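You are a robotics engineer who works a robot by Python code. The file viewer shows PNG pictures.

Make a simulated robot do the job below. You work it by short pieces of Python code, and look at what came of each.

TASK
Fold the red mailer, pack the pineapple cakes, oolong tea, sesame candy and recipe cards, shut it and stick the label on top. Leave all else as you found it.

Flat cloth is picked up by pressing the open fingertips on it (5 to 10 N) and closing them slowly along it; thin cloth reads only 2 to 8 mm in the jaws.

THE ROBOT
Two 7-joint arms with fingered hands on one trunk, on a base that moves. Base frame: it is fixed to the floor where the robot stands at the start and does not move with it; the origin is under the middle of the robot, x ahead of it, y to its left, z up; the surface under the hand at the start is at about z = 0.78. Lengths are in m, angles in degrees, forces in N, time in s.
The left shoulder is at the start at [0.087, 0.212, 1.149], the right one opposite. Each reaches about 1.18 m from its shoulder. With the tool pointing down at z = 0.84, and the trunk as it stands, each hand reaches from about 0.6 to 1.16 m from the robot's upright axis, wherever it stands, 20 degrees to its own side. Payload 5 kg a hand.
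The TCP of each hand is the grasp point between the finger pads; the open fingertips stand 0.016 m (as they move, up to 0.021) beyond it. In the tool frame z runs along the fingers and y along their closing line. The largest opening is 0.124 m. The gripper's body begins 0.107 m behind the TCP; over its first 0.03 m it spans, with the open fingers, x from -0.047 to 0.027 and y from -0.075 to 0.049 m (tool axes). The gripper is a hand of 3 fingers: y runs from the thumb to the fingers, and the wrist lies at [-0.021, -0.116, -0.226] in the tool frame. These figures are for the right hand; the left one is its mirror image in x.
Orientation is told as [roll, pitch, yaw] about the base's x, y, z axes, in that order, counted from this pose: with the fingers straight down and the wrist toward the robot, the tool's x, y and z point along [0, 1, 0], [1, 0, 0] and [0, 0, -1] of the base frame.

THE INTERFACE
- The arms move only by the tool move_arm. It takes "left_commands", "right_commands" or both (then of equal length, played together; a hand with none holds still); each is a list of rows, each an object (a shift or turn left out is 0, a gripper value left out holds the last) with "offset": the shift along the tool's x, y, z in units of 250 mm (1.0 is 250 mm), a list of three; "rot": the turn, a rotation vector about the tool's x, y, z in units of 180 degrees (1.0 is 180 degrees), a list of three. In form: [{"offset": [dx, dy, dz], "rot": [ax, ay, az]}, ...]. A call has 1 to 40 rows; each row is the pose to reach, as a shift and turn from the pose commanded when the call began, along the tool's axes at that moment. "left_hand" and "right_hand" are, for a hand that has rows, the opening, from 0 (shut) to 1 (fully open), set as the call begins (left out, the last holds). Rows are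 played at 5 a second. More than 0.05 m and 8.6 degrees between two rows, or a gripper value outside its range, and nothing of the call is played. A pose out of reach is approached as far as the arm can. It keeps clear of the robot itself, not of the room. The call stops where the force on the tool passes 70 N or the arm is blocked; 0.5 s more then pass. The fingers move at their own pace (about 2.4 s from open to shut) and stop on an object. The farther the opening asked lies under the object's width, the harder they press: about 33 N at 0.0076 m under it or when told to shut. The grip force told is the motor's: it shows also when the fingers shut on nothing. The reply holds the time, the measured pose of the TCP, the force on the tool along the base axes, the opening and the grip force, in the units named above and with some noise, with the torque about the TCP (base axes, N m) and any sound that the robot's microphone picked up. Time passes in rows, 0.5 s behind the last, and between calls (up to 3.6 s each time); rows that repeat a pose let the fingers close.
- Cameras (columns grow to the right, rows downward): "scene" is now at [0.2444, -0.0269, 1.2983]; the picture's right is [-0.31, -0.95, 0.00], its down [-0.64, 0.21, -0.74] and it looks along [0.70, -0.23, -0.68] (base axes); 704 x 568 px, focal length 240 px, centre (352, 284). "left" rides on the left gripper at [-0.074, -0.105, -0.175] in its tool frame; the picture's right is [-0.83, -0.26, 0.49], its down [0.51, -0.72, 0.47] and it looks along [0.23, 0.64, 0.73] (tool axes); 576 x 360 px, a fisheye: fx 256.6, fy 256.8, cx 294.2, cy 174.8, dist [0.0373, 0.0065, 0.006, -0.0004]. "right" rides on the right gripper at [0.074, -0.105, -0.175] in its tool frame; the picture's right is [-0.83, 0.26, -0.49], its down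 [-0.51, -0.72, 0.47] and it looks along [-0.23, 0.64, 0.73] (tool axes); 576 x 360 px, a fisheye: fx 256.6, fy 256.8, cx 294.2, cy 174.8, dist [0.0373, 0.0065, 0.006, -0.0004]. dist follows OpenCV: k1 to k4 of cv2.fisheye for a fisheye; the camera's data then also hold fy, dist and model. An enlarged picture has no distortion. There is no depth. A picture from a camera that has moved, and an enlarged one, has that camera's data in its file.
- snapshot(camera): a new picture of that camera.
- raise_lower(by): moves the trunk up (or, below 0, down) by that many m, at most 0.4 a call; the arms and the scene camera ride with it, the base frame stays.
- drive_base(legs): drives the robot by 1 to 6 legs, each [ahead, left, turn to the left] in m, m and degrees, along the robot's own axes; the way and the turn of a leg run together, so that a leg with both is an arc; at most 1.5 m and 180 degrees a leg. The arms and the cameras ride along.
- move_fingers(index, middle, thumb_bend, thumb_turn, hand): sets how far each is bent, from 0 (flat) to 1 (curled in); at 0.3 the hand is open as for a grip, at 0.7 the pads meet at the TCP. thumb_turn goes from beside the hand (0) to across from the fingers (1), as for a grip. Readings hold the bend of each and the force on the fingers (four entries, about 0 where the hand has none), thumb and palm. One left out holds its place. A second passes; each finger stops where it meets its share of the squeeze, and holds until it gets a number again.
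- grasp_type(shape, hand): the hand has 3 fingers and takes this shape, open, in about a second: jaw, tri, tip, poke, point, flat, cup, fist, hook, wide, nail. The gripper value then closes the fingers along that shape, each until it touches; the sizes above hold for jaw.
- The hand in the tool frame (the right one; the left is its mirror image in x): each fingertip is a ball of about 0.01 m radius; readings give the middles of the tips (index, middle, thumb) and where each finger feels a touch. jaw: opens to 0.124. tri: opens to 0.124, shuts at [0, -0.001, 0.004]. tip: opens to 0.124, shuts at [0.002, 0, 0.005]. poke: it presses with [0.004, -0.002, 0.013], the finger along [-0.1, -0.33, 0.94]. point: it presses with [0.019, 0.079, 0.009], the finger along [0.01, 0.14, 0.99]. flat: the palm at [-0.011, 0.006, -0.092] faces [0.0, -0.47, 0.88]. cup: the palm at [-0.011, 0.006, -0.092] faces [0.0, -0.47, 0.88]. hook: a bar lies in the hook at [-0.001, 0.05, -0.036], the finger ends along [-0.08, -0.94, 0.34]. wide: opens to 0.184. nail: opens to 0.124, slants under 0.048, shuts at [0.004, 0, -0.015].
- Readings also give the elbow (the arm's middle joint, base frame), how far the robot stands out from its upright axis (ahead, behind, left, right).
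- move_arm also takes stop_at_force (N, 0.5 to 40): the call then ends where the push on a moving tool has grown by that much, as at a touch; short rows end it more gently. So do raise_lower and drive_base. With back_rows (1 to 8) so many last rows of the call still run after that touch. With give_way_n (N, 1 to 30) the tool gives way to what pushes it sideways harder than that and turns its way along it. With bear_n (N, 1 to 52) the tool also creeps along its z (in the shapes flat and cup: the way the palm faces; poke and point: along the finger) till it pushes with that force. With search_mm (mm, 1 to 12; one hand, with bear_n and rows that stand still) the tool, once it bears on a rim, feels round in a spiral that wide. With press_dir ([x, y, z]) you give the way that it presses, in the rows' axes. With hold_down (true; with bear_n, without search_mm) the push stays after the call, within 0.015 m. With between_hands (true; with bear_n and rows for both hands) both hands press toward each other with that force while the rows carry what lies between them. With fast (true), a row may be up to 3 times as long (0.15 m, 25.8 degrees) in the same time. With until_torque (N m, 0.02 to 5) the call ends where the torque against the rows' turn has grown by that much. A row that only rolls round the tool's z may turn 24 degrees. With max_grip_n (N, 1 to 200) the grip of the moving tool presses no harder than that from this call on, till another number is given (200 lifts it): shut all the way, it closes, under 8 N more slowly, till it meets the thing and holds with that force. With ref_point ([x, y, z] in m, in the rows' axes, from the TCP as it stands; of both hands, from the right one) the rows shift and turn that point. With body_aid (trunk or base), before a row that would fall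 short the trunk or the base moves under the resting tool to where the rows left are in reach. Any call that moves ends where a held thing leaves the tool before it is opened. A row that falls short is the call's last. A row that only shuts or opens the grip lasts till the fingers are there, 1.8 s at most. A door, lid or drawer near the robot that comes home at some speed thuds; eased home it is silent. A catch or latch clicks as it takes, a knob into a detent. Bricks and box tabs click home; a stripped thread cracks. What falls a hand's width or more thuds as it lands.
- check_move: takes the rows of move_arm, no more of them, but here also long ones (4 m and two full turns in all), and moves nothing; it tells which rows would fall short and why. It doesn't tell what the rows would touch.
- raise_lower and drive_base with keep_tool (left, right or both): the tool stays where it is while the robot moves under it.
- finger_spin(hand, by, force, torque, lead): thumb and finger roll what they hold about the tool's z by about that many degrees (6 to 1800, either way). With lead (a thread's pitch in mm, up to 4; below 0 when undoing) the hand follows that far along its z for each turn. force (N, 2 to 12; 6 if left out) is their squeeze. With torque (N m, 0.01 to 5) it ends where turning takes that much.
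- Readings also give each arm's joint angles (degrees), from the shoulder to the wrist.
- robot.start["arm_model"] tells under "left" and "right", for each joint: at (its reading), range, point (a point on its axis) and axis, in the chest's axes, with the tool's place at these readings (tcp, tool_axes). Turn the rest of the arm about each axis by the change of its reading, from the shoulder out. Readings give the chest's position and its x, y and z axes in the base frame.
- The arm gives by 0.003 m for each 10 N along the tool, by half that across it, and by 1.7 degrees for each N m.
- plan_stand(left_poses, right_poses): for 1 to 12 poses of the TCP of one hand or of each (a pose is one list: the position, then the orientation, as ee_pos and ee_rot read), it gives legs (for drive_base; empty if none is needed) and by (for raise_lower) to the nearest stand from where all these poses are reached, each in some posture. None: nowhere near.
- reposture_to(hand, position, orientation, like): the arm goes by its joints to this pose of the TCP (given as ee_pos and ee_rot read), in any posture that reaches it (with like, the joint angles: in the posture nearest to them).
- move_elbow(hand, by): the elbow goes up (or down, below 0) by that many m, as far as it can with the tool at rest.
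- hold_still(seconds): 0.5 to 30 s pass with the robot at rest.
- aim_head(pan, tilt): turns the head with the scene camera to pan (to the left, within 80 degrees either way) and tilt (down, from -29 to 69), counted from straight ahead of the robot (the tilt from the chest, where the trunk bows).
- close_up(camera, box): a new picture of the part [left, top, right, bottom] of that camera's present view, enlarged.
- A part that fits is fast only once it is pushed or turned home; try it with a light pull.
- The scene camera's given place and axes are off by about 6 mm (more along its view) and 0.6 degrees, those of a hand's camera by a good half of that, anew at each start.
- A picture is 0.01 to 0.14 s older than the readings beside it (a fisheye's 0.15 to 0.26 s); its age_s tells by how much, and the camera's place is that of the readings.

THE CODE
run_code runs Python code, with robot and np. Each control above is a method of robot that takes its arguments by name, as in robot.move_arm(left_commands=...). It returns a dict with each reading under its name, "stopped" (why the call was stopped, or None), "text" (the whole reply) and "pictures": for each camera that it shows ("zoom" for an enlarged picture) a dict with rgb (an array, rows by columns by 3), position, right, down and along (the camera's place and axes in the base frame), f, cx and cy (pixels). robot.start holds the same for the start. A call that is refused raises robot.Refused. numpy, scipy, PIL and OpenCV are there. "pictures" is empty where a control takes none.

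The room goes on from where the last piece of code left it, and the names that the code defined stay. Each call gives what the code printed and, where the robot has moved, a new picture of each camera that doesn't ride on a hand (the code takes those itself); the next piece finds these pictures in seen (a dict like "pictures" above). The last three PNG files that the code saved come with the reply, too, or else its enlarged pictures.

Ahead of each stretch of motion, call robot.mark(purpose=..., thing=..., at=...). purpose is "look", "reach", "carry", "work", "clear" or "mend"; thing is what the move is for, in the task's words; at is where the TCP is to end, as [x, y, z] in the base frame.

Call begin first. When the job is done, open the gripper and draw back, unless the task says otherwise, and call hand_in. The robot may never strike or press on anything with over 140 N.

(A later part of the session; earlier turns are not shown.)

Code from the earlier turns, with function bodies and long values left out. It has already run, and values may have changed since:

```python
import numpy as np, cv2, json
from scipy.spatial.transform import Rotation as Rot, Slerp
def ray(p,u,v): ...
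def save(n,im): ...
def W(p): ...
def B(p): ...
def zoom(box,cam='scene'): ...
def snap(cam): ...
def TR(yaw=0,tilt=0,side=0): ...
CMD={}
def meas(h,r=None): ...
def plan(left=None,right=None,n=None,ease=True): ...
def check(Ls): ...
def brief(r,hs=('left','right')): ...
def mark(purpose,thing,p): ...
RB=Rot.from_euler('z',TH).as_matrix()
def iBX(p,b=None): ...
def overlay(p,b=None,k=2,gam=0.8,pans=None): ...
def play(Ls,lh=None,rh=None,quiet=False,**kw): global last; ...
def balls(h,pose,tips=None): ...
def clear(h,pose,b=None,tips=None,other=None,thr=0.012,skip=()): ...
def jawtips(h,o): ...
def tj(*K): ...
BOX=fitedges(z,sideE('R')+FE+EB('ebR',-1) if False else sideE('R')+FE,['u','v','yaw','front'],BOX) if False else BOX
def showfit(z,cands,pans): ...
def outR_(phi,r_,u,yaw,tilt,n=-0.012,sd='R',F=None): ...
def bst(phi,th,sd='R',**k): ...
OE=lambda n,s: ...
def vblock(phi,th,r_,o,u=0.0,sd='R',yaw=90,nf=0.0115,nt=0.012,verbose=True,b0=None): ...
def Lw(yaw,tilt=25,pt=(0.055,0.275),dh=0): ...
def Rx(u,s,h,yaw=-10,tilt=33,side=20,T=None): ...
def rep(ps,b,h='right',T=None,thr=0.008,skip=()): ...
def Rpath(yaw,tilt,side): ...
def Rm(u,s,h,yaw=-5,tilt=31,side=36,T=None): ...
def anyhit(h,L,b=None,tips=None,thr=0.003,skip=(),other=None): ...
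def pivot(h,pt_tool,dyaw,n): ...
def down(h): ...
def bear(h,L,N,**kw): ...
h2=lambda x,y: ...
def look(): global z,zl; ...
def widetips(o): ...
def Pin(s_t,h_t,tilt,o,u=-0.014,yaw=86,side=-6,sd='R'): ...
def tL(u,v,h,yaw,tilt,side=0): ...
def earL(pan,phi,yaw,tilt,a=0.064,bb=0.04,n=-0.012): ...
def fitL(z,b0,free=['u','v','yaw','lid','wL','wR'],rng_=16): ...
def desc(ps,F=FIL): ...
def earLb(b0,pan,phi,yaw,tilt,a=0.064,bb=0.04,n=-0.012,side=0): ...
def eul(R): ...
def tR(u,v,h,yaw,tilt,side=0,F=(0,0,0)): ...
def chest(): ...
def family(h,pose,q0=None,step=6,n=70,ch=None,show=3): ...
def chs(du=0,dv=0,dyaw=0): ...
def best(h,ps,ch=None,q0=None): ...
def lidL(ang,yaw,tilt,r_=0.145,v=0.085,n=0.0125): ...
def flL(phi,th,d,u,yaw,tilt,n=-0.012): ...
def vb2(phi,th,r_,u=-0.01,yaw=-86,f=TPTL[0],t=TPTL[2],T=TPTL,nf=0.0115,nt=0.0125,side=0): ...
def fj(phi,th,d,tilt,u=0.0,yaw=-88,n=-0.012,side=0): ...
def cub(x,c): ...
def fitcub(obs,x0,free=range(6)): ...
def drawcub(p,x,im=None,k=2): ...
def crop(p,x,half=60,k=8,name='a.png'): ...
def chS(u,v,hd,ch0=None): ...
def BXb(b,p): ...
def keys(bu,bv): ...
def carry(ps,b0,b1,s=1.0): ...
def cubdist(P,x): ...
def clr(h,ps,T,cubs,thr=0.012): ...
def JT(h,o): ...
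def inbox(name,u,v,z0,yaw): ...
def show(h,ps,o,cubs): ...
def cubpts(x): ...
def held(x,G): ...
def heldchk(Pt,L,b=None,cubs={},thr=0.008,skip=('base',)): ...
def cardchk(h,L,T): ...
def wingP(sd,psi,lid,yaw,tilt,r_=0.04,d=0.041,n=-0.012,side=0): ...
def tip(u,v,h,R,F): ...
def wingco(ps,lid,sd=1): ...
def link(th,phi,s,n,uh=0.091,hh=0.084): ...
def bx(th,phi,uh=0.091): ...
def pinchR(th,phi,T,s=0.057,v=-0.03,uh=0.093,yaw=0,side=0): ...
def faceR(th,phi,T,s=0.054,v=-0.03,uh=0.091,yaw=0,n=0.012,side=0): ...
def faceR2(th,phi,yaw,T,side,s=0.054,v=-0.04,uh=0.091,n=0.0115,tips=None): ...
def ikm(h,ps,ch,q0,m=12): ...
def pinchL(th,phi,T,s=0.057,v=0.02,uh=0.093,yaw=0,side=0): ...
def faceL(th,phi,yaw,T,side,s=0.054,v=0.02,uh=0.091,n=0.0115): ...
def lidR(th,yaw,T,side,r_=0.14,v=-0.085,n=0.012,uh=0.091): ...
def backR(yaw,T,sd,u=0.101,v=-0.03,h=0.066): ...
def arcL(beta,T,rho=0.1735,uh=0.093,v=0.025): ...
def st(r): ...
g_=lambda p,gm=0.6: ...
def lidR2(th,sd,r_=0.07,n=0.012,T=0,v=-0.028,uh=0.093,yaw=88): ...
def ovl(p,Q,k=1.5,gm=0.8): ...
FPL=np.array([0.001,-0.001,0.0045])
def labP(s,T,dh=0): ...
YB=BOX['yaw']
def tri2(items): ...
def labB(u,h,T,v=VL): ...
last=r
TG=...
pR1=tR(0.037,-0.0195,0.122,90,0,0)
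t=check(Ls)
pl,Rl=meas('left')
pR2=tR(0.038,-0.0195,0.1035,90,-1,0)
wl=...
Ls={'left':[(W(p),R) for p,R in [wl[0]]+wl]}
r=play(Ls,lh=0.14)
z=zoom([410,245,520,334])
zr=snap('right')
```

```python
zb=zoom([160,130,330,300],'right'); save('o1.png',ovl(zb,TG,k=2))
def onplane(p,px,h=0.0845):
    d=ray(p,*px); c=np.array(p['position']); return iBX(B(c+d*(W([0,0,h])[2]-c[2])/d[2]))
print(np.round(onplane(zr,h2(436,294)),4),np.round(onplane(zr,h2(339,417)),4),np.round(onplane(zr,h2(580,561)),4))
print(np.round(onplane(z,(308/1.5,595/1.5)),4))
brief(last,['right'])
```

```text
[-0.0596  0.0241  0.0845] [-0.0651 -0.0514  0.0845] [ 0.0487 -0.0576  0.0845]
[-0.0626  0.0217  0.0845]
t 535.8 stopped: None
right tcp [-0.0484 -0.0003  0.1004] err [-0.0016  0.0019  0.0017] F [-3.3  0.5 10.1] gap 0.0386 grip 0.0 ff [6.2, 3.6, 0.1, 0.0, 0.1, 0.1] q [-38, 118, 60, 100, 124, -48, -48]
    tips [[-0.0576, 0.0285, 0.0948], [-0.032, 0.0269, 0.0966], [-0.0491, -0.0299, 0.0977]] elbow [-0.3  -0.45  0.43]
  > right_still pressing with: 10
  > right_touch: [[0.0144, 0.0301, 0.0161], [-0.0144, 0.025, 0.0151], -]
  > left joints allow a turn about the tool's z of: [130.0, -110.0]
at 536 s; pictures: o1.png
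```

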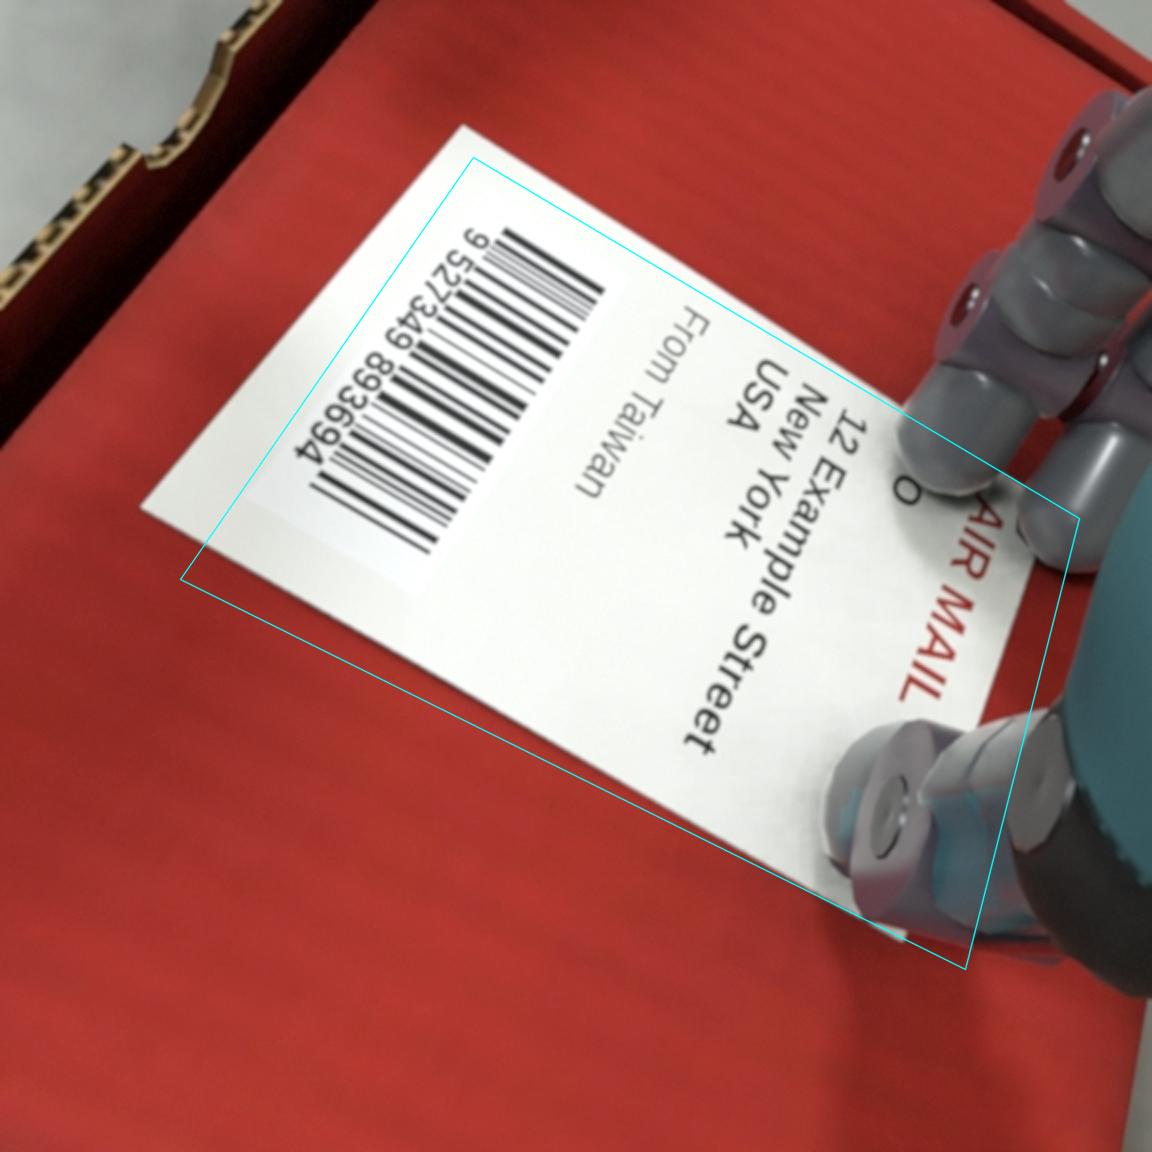

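```python
def prR(u,h,v=None): 
    v=-0.0168-0.0577*(u+0.005) if v is None else v
    return tR(u,v-0.001,h,87,2.0,-1)
CMD['right']=(meas('right')[0]+RB@np.array([0.0015,0,-0.004]),CMD['right'][1])
park=tR(-0.165,0.20,0.20,-5,45)
wr=[prR(0.036,0.112),prR(0.014,0.116),prR(-0.007,0.111),prR(-0.008,0.1025)]
Ls=plan(left=[tR(-0.145,0.08,0.175,0,52),park],right=wr,n=8)
t=check(Ls); assert t.startswith('every'),t
mark('work','label (press it on)',wr[-1][0])
r=play(Ls,lh=1.0)
r=bear('right',[CMD['right']]*6,15)
print([desc((B(meas('right')[0]),meas('right')[1]),np.array(t)).tolist() for t in r['right_fingertips']])
z=zoom([410,245,520,334]); zr=snap('right')
save('o1.png',ovl(z,TG,k=1.5)); save('o2.png',ovl(zr,TG,k=2))
```

```text
Traceback (most recent call last):
  File "code272", line 8, in <module>
    t=check(Ls); assert t.startswith('every'),t
                        ~~~~~~~~~~~~^^^^^^^^^
AssertionError: left hand would fall short: row 6, 7, 8 (row 6: joint 4 at its end (1 is at the shoulder); short by 0.011 m and 1.0 degrees; the last pose is in reach with the trunk moved by 0.05 m; with body_aid the robot looks for a place from which the rows are in reach)
left fingertips at the last pose, as now bent (base frame): [[0.461, 0.043, 0.989], [0.458, 0.068, 0.989], [0.433, 0.048, 0.964]]
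right fingertips at the last pose, as now bent (base frame): [[0.634, -0.1, 0.877], [0.659, -0.096, 0.879], [0.653, -0.156, 0.877]]
at 536 s; pictures: scene
```

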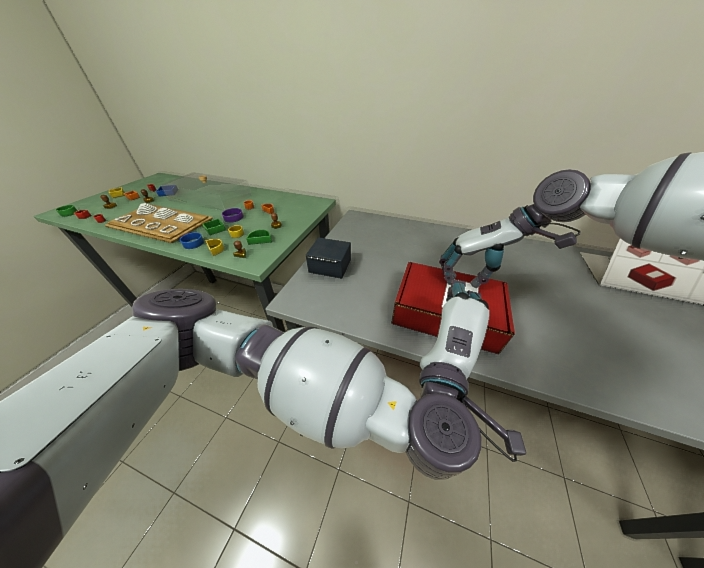

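```python
park=tR(-0.10,0.24,0.21,0,50)
Ls=plan(left=[tR(-0.118,0.09,0.18,0,54),park],right=wr,n=9)
for i in range(len(Ls['left'])):
    c=clear('left',(B(Ls['left'][i][0]),Ls['left'][i][1]),BOX,JT('left',min(1,0.14+0.14*(i+1))),other=balls('right',(B(Ls['right'][i][0]),Ls['right'][i][1])),thr=0.015)
    if c: print(i,c)
t=check(Ls); assert t.startswith('every'),t
mark('work','label (press it on)',wr[-1][0])
r=play(Ls,lh=1.0)
r=bear('right',[CMD['right']]*6,15)
print([desc((B(meas('right')[0]),meas('right')[1]),np.array(t)).tolist() for t in r['right_fingertips']])
z=zoom([410,245,520,334]); zr=snap('right')
save('o1.png',ovl(z,TG,k=1.5)); save('o2.png',ovl(zr,TG,k=2))
```

```text
t 538.1 stopped: None
left tcp [-0.1826  0.2599  0.211 ] err [0.0004 0.0011 0.001 ] F [ 0.3 -0.9  0.2] gap 0.1193 grip 0.1 ff [0.0, 0.0, 0.0, 0.0, 0.1, 0.0] q [112, 49, -94, 138, -12, -69, 92]
    tips [[-0.1349, 0.2504, 0.2636], [-0.1335, 0.276, 0.2622], [-0.2271, 0.2597, 0.154]] elbow [-0.62  0.68  0.29]
right tcp [-0.0938 -0.002   0.102 ] err [ 0.     -0.0022 -0.0005] F [ 0.7  0.  -0.4] gap 0.0384 grip 0.0 ff [0.0, 0.0, 0.0, 0.0, 0.0, 0.0] q [-34, 112, 57, 110, 118, -42, -40]
    tips [[-0.0995, 0.0269, 0.0983], [-0.0764, 0.0256, 0.0982], [-0.0954, -0.0302, 0.0973]] elbow [-0.33 -0.48  0.43]
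  > left joints allow a turn about the tool's z of: [100.0, -60.0]
  > right joints allow a turn about the tool's z of: [180.0, -160.0]
t 539.7 stopped: None
right tcp [-0.0932  0.      0.101 ] err [ 0.0006 -0.0001 -0.0015] F [-0.2 -1.7 14.1] gap 0.037 grip 0.1 ff [0.0, 0.1, 0.0, 0.0, 14.1, 0.0] q [-34, 113, 57, 110, 117, -42, -39]
    tips [[-0.0989, 0.0289, 0.0969], [-0.0758, 0.0275, 0.0968], [-0.0956, -0.0291, 0.0964]] elbow [-0.33 -0.48  0.43]
  > left_mean force: [-0.12, -0.24, 0.11]
  > right_mean force: [-0.44, -1.26, 13.03]
  > right_still pressing with: 15
  > right_touch: [-, -, [0.0055, -0.0349, 0.0163]]
  > right joints allow a turn about the tool's z of: [180.0, -160.0]
[[-0.013, 0.011, 0.097], [0.01, 0.01, 0.097], [-0.009, -0.047, 0.096]]
at 540 s; pictures: scene, o1.png, o2.png
```

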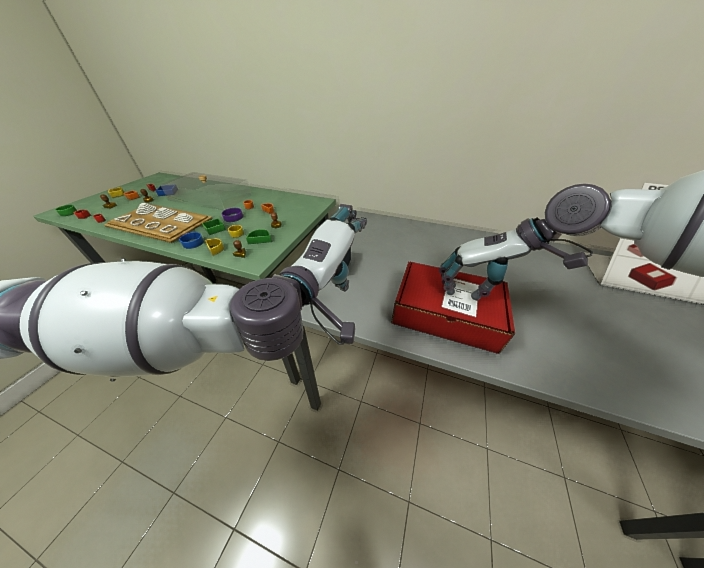

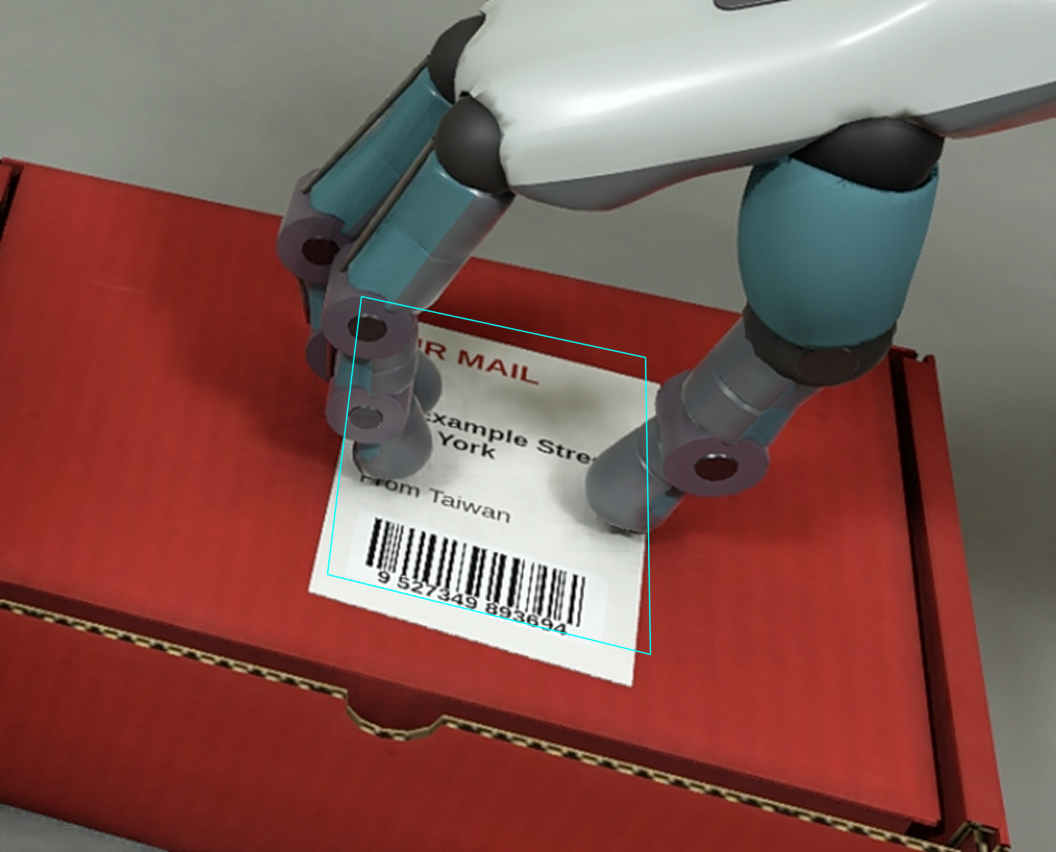

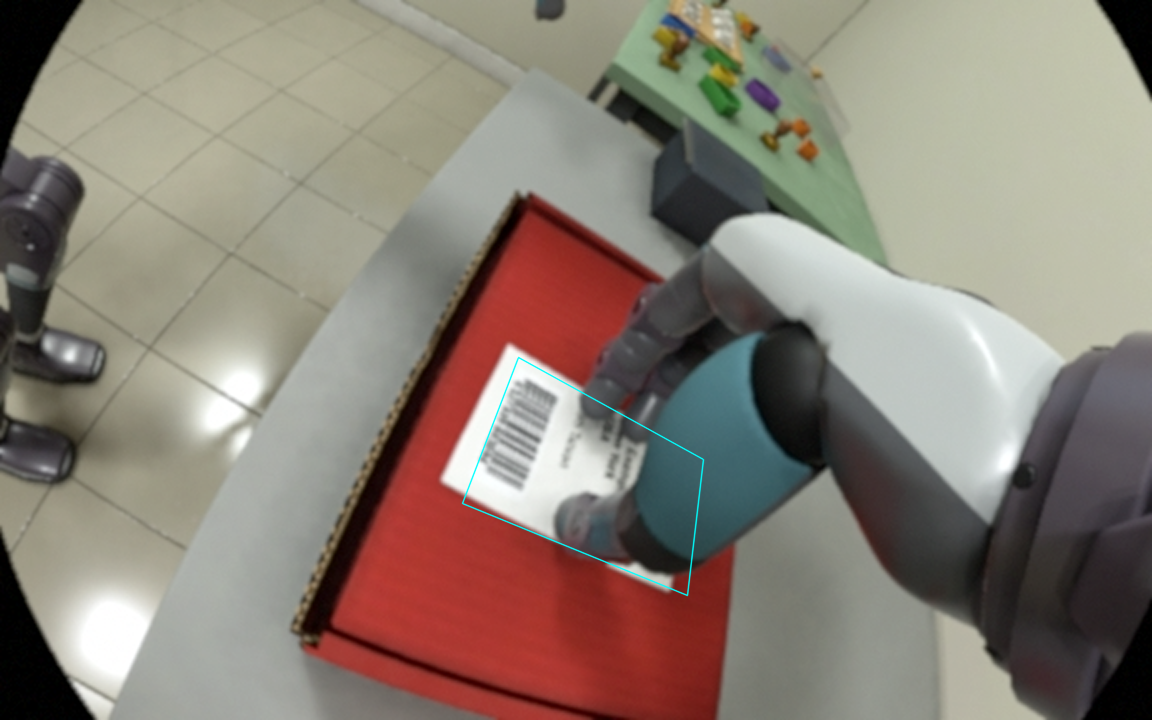

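```python
def prR(u,h,T=0.3): return tR(u,-0.0168-0.0577*(u+0.005)+0.001,h,87,T,0)
wr=[prR(-0.012,0.113),prR(-0.03,0.116),prR(-0.045,0.111),prR(-0.046,0.1015)]
Ls=plan(right=wr,n=7)
mark('work','label (press it on)',wr[-1][0])
r=play({'right':Ls['right'][:2]},quiet=True)
r=play({'right':Ls['right'][2:]},rh=0.15,quiet=True); print(r['stopped'])
r=bear('right',[CMD['right']]*6,14)
print([desc((B(meas('right')[0]),meas('right')[1]),np.array(t)).tolist() for t in r['right_fingertips']])
z=zoom([410,245,520,334]); zr=snap('right')
save('o1.png',ovl(z,TG,k=1.5)); save('o2.png',ovl(zr,TG,k=2))
```

```text
None
t 543.7 stopped: None
right tcp [-0.1326  0.0031  0.0981] err [-0.0009 -0.0017 -0.0034] F [-1.   0.4 11.7] gap 0.0198 grip 0.1 ff [1.8, 0.7, 0.1, 0.0, 8.9, 0.0] q [-32, 112, 54, 115, 114, -42, -33]
    tips [[-0.1399, 0.0223, 0.0939], [-0.1151, 0.0212, 0.0927], [-0.1336, -0.0173, 0.0944]] elbow [-0.33 -0.48  0.44]
  > left_mean force: [0.06, -0.06, 0.04]
  > right_mean force: [0.2, -1.05, 12.8]
  > right_still pressing with: 14
  > right_touch: [[0.0138, 0.0199, 0.0164], [-0.0207, 0.0149, 0.0152], [0.0055, -0.0235, 0.0157]]
  > right joints allow a turn about the tool's z of: [170.0, -160.0]
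[[-0.054, 0.004, 0.094], [-0.03, 0.003, 0.093], [-0.048, -0.035, 0.094]]
at 544 s; pictures: scene, o1.png, o2.png
```

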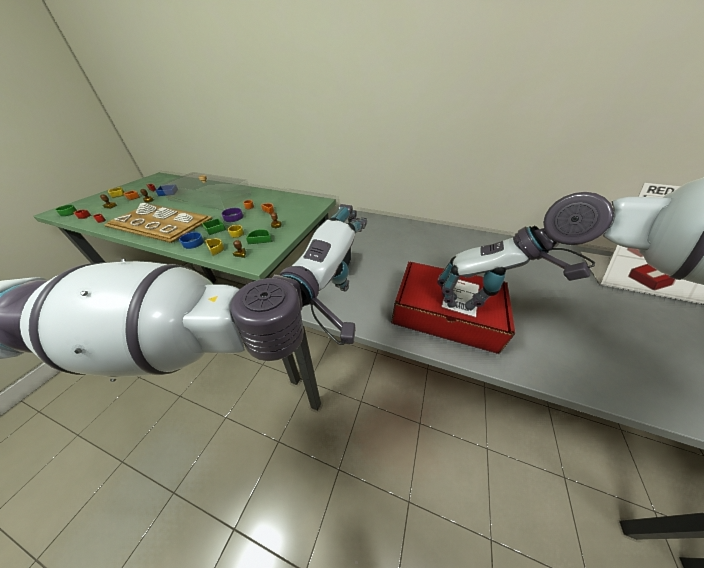

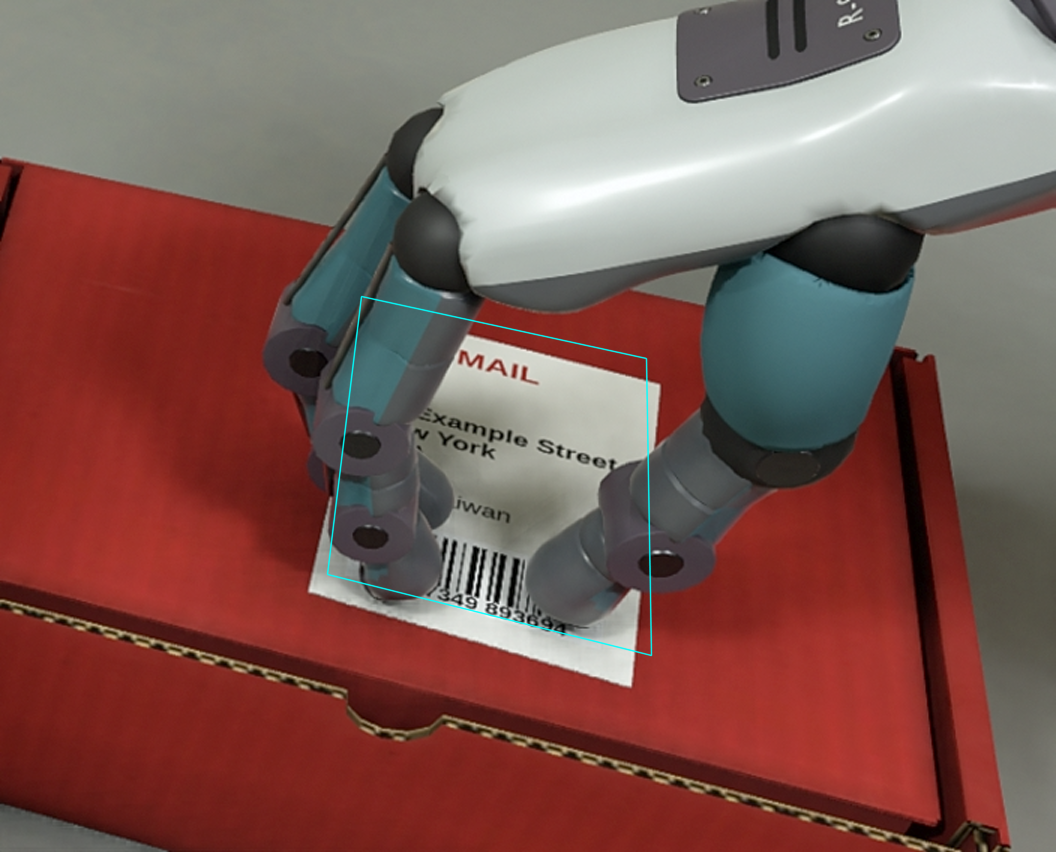

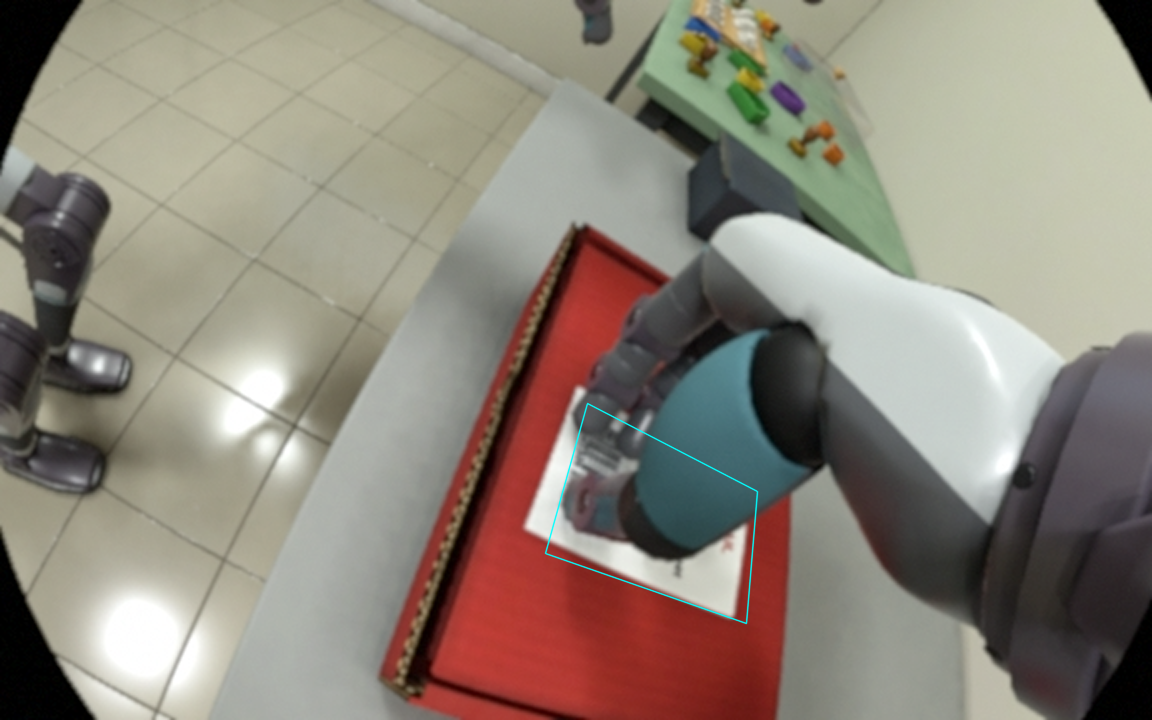

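```python
def lab_px(z):
    m=(z['rgb'].min(2)>170).astype(np.uint8); ys,xs=np.nonzero(m[380:]); return None
z_before=z
p0,R0r=CMD['right']; dW=RB@np.array([np.cos(np.radians(-3.9)),np.sin(np.radians(-3.9)),0])
L=[(p0+dW*s,R0r) for s in (0,0.002,0.006,0.011,0.015)]
mark('work','label (rub it down)',B(p0+dW*0.076))
r=bear('right',L,6)
print([desc((B(meas('right')[0]),meas('right')[1]),np.array(t)).tolist() for t in r['right_fingertips']])
z=zoom([410,245,520,334]); save('o1.png',ovl(z,TG,k=1.5))
```

```text
t 545.2 stopped: None
right tcp [-0.1194  0.0012  0.1008] err [-0.0017 -0.0009  0.0069] F [-1.6  0.8  5.7] gap 0.0186 grip 0.1 ff [0.0, 0.0, 0.0, 0.0, 5.4, 0.1] q [-32, 113, 55, 113, 115, -43, -35]
    tips [[-0.1266, 0.0205, 0.0967], [-0.1018, 0.0192, 0.0954], [-0.122, -0.0191, 0.0969]] elbow [-0.33 -0.48  0.43]
  > right_still pressing with: 6
  > right_touch: [-, -, [0.0058, -0.0247, 0.0165]]
  > right joints allow a turn about the tool's z of: [170.0, -160.0]
[[-0.041, 0.002, 0.097], [-0.016, 0.001, 0.095], [-0.036, -0.037, 0.097]]
at 545 s; pictures: scene, o1.png
```

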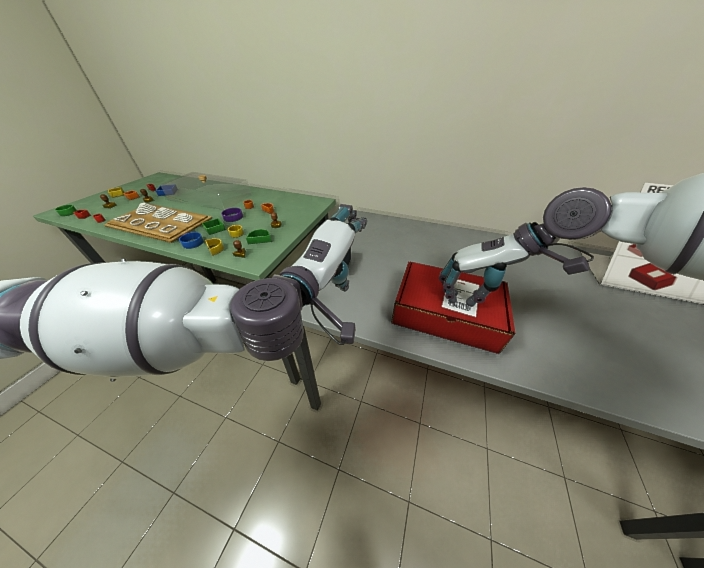

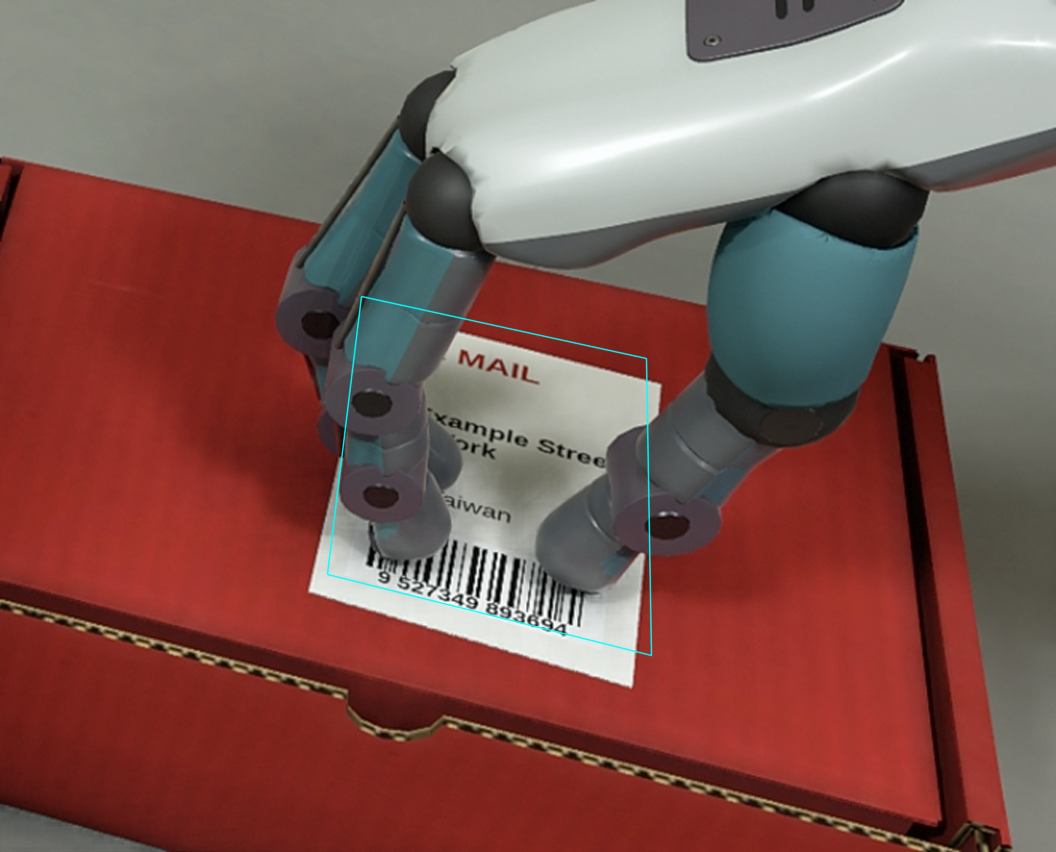

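```python
p0,R0r=CMD['right']; R1=TR(YB+87,-1.5,0); sl=Slerp([0,1],Rot.from_matrix([R0r,R1]))
ss=[0.003,0.009,0.017,0.025,0.033,0.041,0.049,0.057,0.063,0.066,0.066,0.066]
L=[(p0+dW*s+[0,0,0.03*s],sl(min(1,(i+1)/3)).as_matrix()) for i,s in enumerate(ss)]
mark('work','label (rub it down)',B(L[-1][0]))
r=bear('right',L,11)
print([desc((B(meas('right')[0]),meas('right')[1]),np.array(t)).tolist() for t in r['right_fingertips']])
z=zoom([410,245,520,334]); save('o1.png',ovl(z,TG,k=1.5))
```

```text
t 547.8 stopped: None
right tcp [-0.0537 -0.0016  0.1007] err [-0.0002  0.0016 -0.0003] F [-3.6 -0.5 11.3] gap 0.0172 grip 0.1 ff [8.5, 2.7, 0.1, 0.1, 0.0, 0.1] q [-35, 117, 57, 102, 122, -46, -43]
    tips [[-0.0609, 0.0175, 0.0962], [-0.0361, 0.0163, 0.095], [-0.0551, -0.0226, 0.0972]] elbow [-0.31 -0.45  0.44]
  > left_mean force: [-0.1, -0.2, -0.03]
  > right_mean force: [-4.3, -1.98, 11.34]
  > right_still pressing with: 11
  > right_touch: [[0.0127, 0.0208, 0.0165], [-0.0169, 0.0146, 0.0162], -]
  > right joints allow a turn about the tool's z of: [190.0, -150.0]
[[0.025, 0.0, 0.096], [0.049, -0.001, 0.095], [0.031, -0.04, 0.097]]
at 548 s; pictures: scene, o1.png
```

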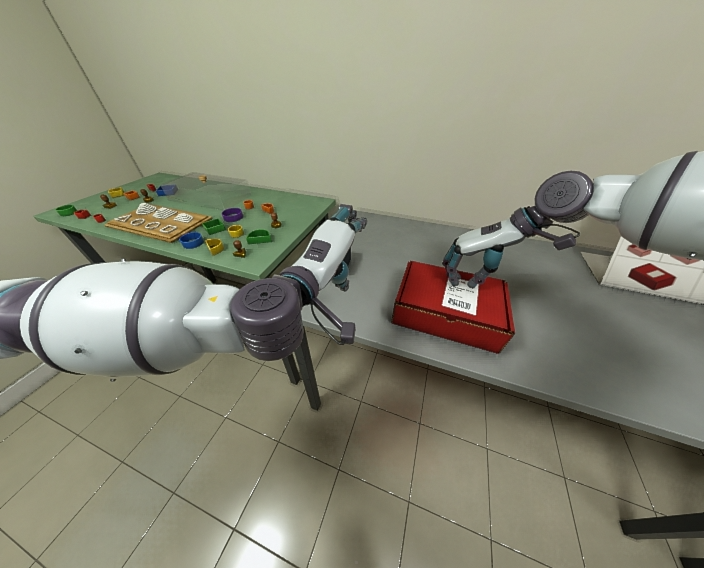

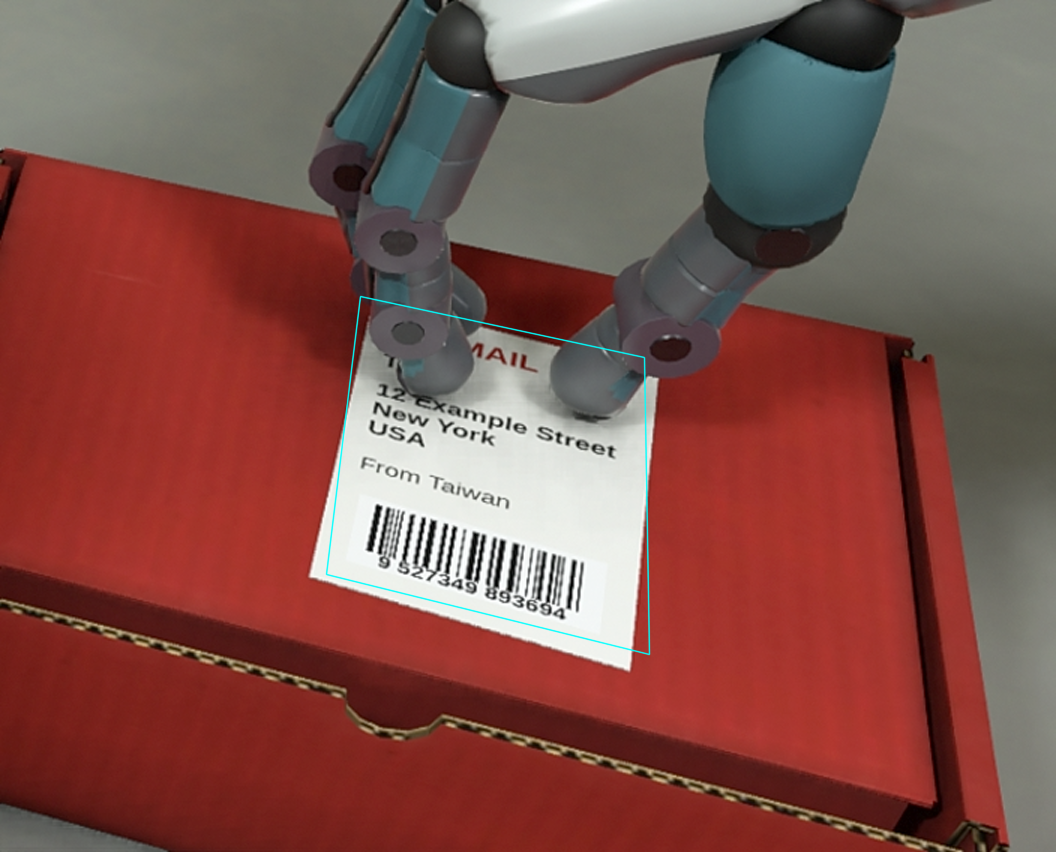

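```python
p0,R0r=CMD['right']
L=[(p0-dW*s,R0r) for s in (0.003,0.007,0.011,0.014,0.015)]
mark('work','red mailer (square the lid)',B(L[-1][0]))
r=bear('right',L,11)
z=zoom([410,245,520,334]); save('o1.png',ovl(z,TG,k=1.5))
```

```text
t 549.3 stopped: None
right tcp [-0.0654 -0.0006  0.0995] err [ 0.0033 -0.      0.0021] F [ 2.8  0.  11. ] gap 0.019 grip 0.1 ff [6.6, 4.0, 0.1, 0.0, 0.4, 0.0] q [-34, 117, 56, 104, 120, -45, -41]
    tips [[-0.0709, 0.0193, 0.0949], [-0.0488, 0.0169, 0.0945], [-0.0669, -0.0216, 0.096]] elbow [-0.31 -0.45  0.44]
  > right_still pressing with: 11
  > right_touch: [[0.0132, 0.0199, 0.0155], [-0.0176, 0.0157, 0.0151], [0.005, -0.0241, 0.0173]]
  > right joints allow a turn about the tool's z of: [180.0, -150.0]
at 549 s; pictures: scene, o1.png
```

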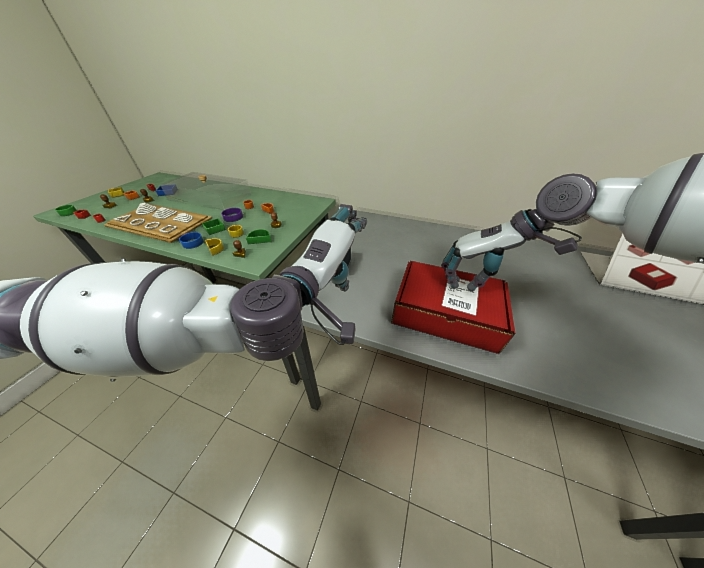

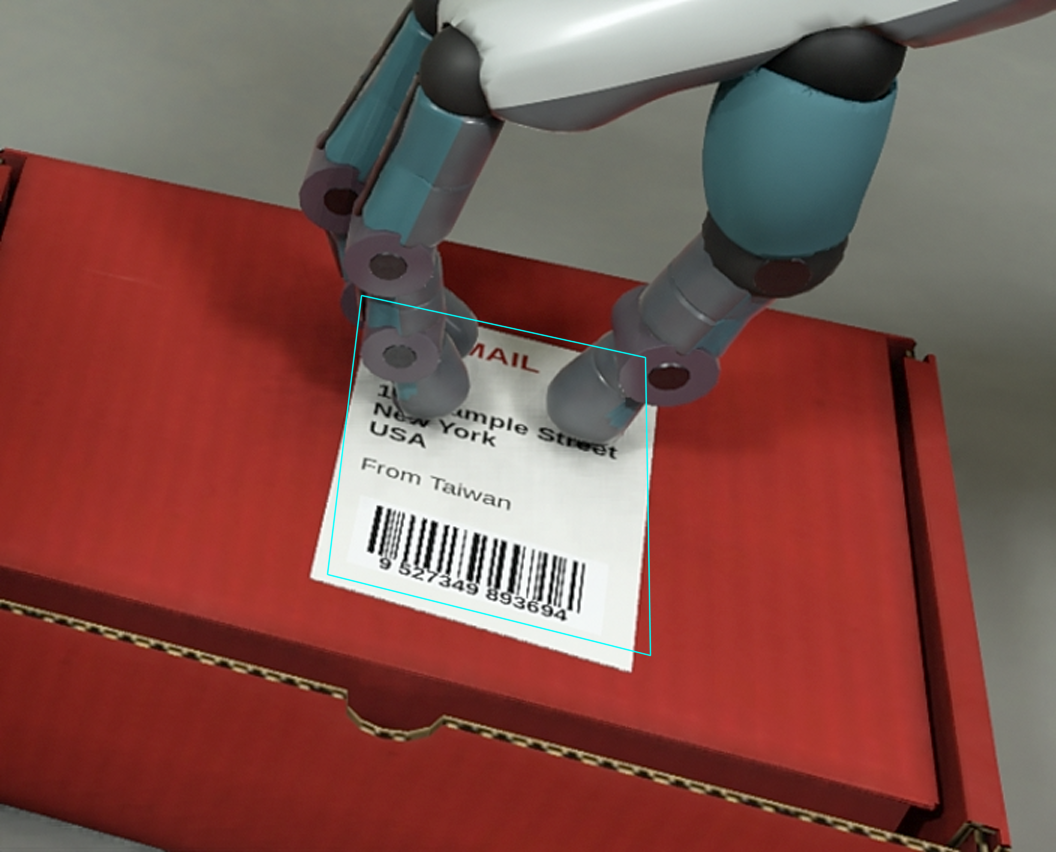

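```python
BOX.update(back=83,lid=98.5,tuck=78)
TL1=np.array(last['left_fingertips']); TRn=JT('right',0.15)
def thL(u,h,T=30,v=0.025): return tR(u,v,h,0,T,0,TL1[2])
def bkR(u,h,sd=14,v=0.025): return tR(u,v,h,87,0,sd,TRn[0])
wl=[thL(-0.135,0.125,40,0.11),thL(-0.118,0.075,31,0.03),thL(-0.1045,0.060)]
wr=[prR(0.028,0.118,0),tR(0.075,-0.005,0.128,87,0,6),bkR(0.118,0.105,12),bkR(0.117,0.073)]
CMD['right']=(meas('right')[0]+RB@np.array([-0.002,0,-0.004]),CMD['right'][1])
Ls=plan(left=wl,right=wr,n=10)
for i in range(len(Ls['left'])):
    pl=(B(Ls['left'][i][0]),Ls['left'][i][1]); pr=(B(Ls['right'][i][0]),Ls['right'][i][1])
    print(i,'L',clear('left',pl,BOX,None,other=balls('right',pr,TRn),thr=0.015),'| R',clear('right',pr,BOX,TRn,thr=0.008))
print(check(Ls).split('\n')[0])
```

```text
0 L  | R middletip-lid 6, indextip-lid 7, thumbtip-lid 8
1 L  | R 
2 L  | R 
3 L  | R 
4 L  | R 
5 L  | R 
6 L  | R 
7 L  | R 
8 L thumbtip-front 10, thumb-front 14 | R indextip-back 8
9 L thumbtip-front 1, thumb-front 3 | R 
every row is in reach
at 549 s; pictures: scene
```

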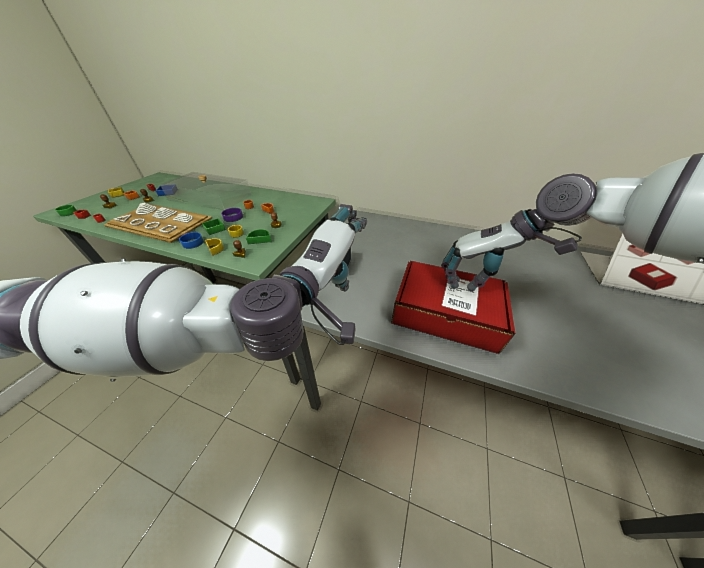

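```python
wl[-1]=thL(-0.1052,0.060); Ls=plan(left=wl,right=wr,n=10)
mark('mend','red mailer (set the back wall square)',bkR(0.096,0.073)[0])
r=play(Ls)
pe=bkR(0.094,0.073)
r=play(plan(right=[pe],n=6,ease=False),stop_at_force=10); brief(r,['left'])
print([desc((B(meas('right')[0]),meas('right')[1]),np.array(t)).tolist() for t in r['right_fingertips']],desc((B(meas('left')[0]),meas('left')[1]),np.array(r['left_fingertips'][2])))
z=zoom([380,245,540,374]); zr=snap('right'); save('o1.png',overlay(z,dict(BOX,back=89,lid=92.5),k=2,pans=['lid','front','spR','spL'])); save('o2.png',cv2.resize(g_(zr,0.8),None,fx=2,fy=2,interpolation=cv2.INTER_CUBIC))
```

```text
t 551.8 stopped: None
left tcp [-0.1288  0.0449  0.0979] err [ 0.0002  0.0012 -0.0002] F [-0.7 -0.   0.1] gap 0.1192 grip 0.2 ff [0.1, 0.0, 0.0, 0.0, 0.0, 0.0] q [109, 16, -94, 120, 7, -84, 88]
    tips [[-0.0658, 0.0355, 0.1306], [-0.065, 0.0611, 0.129], [-0.1904, 0.0447, 0.0598]] elbow [-0.43  0.5   0.25]
right tcp [0.043  0.0218 0.0751] err [ 0.0035  0.     -0.0008] F [0.2 0.  1.5] gap 0.0197 grip 0.0 ff [0.1, 0.1, 0.1, 0.0, 0.1, 0.1] q [-48, 131, 64, 72, 142, -61, -57]
    tips [[0.034, 0.0415, 0.0717], [0.0578, 0.0396, 0.0668], [0.0408, 0.0008, 0.0714]] elbow [-0.23 -0.35  0.4 ]
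  > left joints allow a turn about the tool's z of: [330.0, -40.0]
  > right joints allow a turn about the tool's z of: [170.0, -50.0]
t 553.5 stopped: None
right tcp [0.016  0.021  0.0763] err [-0.0005 -0.001   0.0004] F [ 4.9 -0.1  1.7] gap 0.0179 grip 0.0 ff [4.2, 0.0, 0.0, 0.0, 0.0, 0.0] q [-46, 128, 63, 78, 141, -58, -55]
    tips [[0.0082, 0.0405, 0.0734], [0.0309, 0.0388, 0.068], [0.0137, 0.0001, 0.0726]] elbow [-0.25 -0.37  0.41]
  > left_touch: [-, -, [0.0001, -0.0647, 0.0025]]
  > right_touch: [[0.0157, 0.0177, 0.0076], -, -]
  > right joints allow a turn about the tool's z of: [170.0, -70.0]
t 553.5 stopped: None
left tcp [-0.1303  0.0445  0.0983] err [-0.0013  0.0007  0.0002] F [-2.8  0.8  0.4] gap 0.1239 grip 0.1 ff [0.1, 0.0, 0.1, 0.0, 2.0, 0.1] q [109, 16, -94, 120, 7, -84, 88]
    tips [[-0.0673, 0.035, 0.131], [-0.0665, 0.0606, 0.1294], [-0.195, 0.0451, 0.0598]] elbow [-0.43  0.5   0.25]
  > left_touch: [-, -, [0.0001, -0.0647, 0.0025]]
  > right_touch: [[0.0157, 0.0177, 0.0076], -, -]
  > right joints allow a turn about the tool's z of: [170.0, -70.0]
[[0.094, 0.024, 0.073], [0.116, 0.022, 0.068], [0.099, -0.017, 0.073]] [-0.11   0.026  0.06 ]
at 553 s; pictures: scene, o1.png, o2.png
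```

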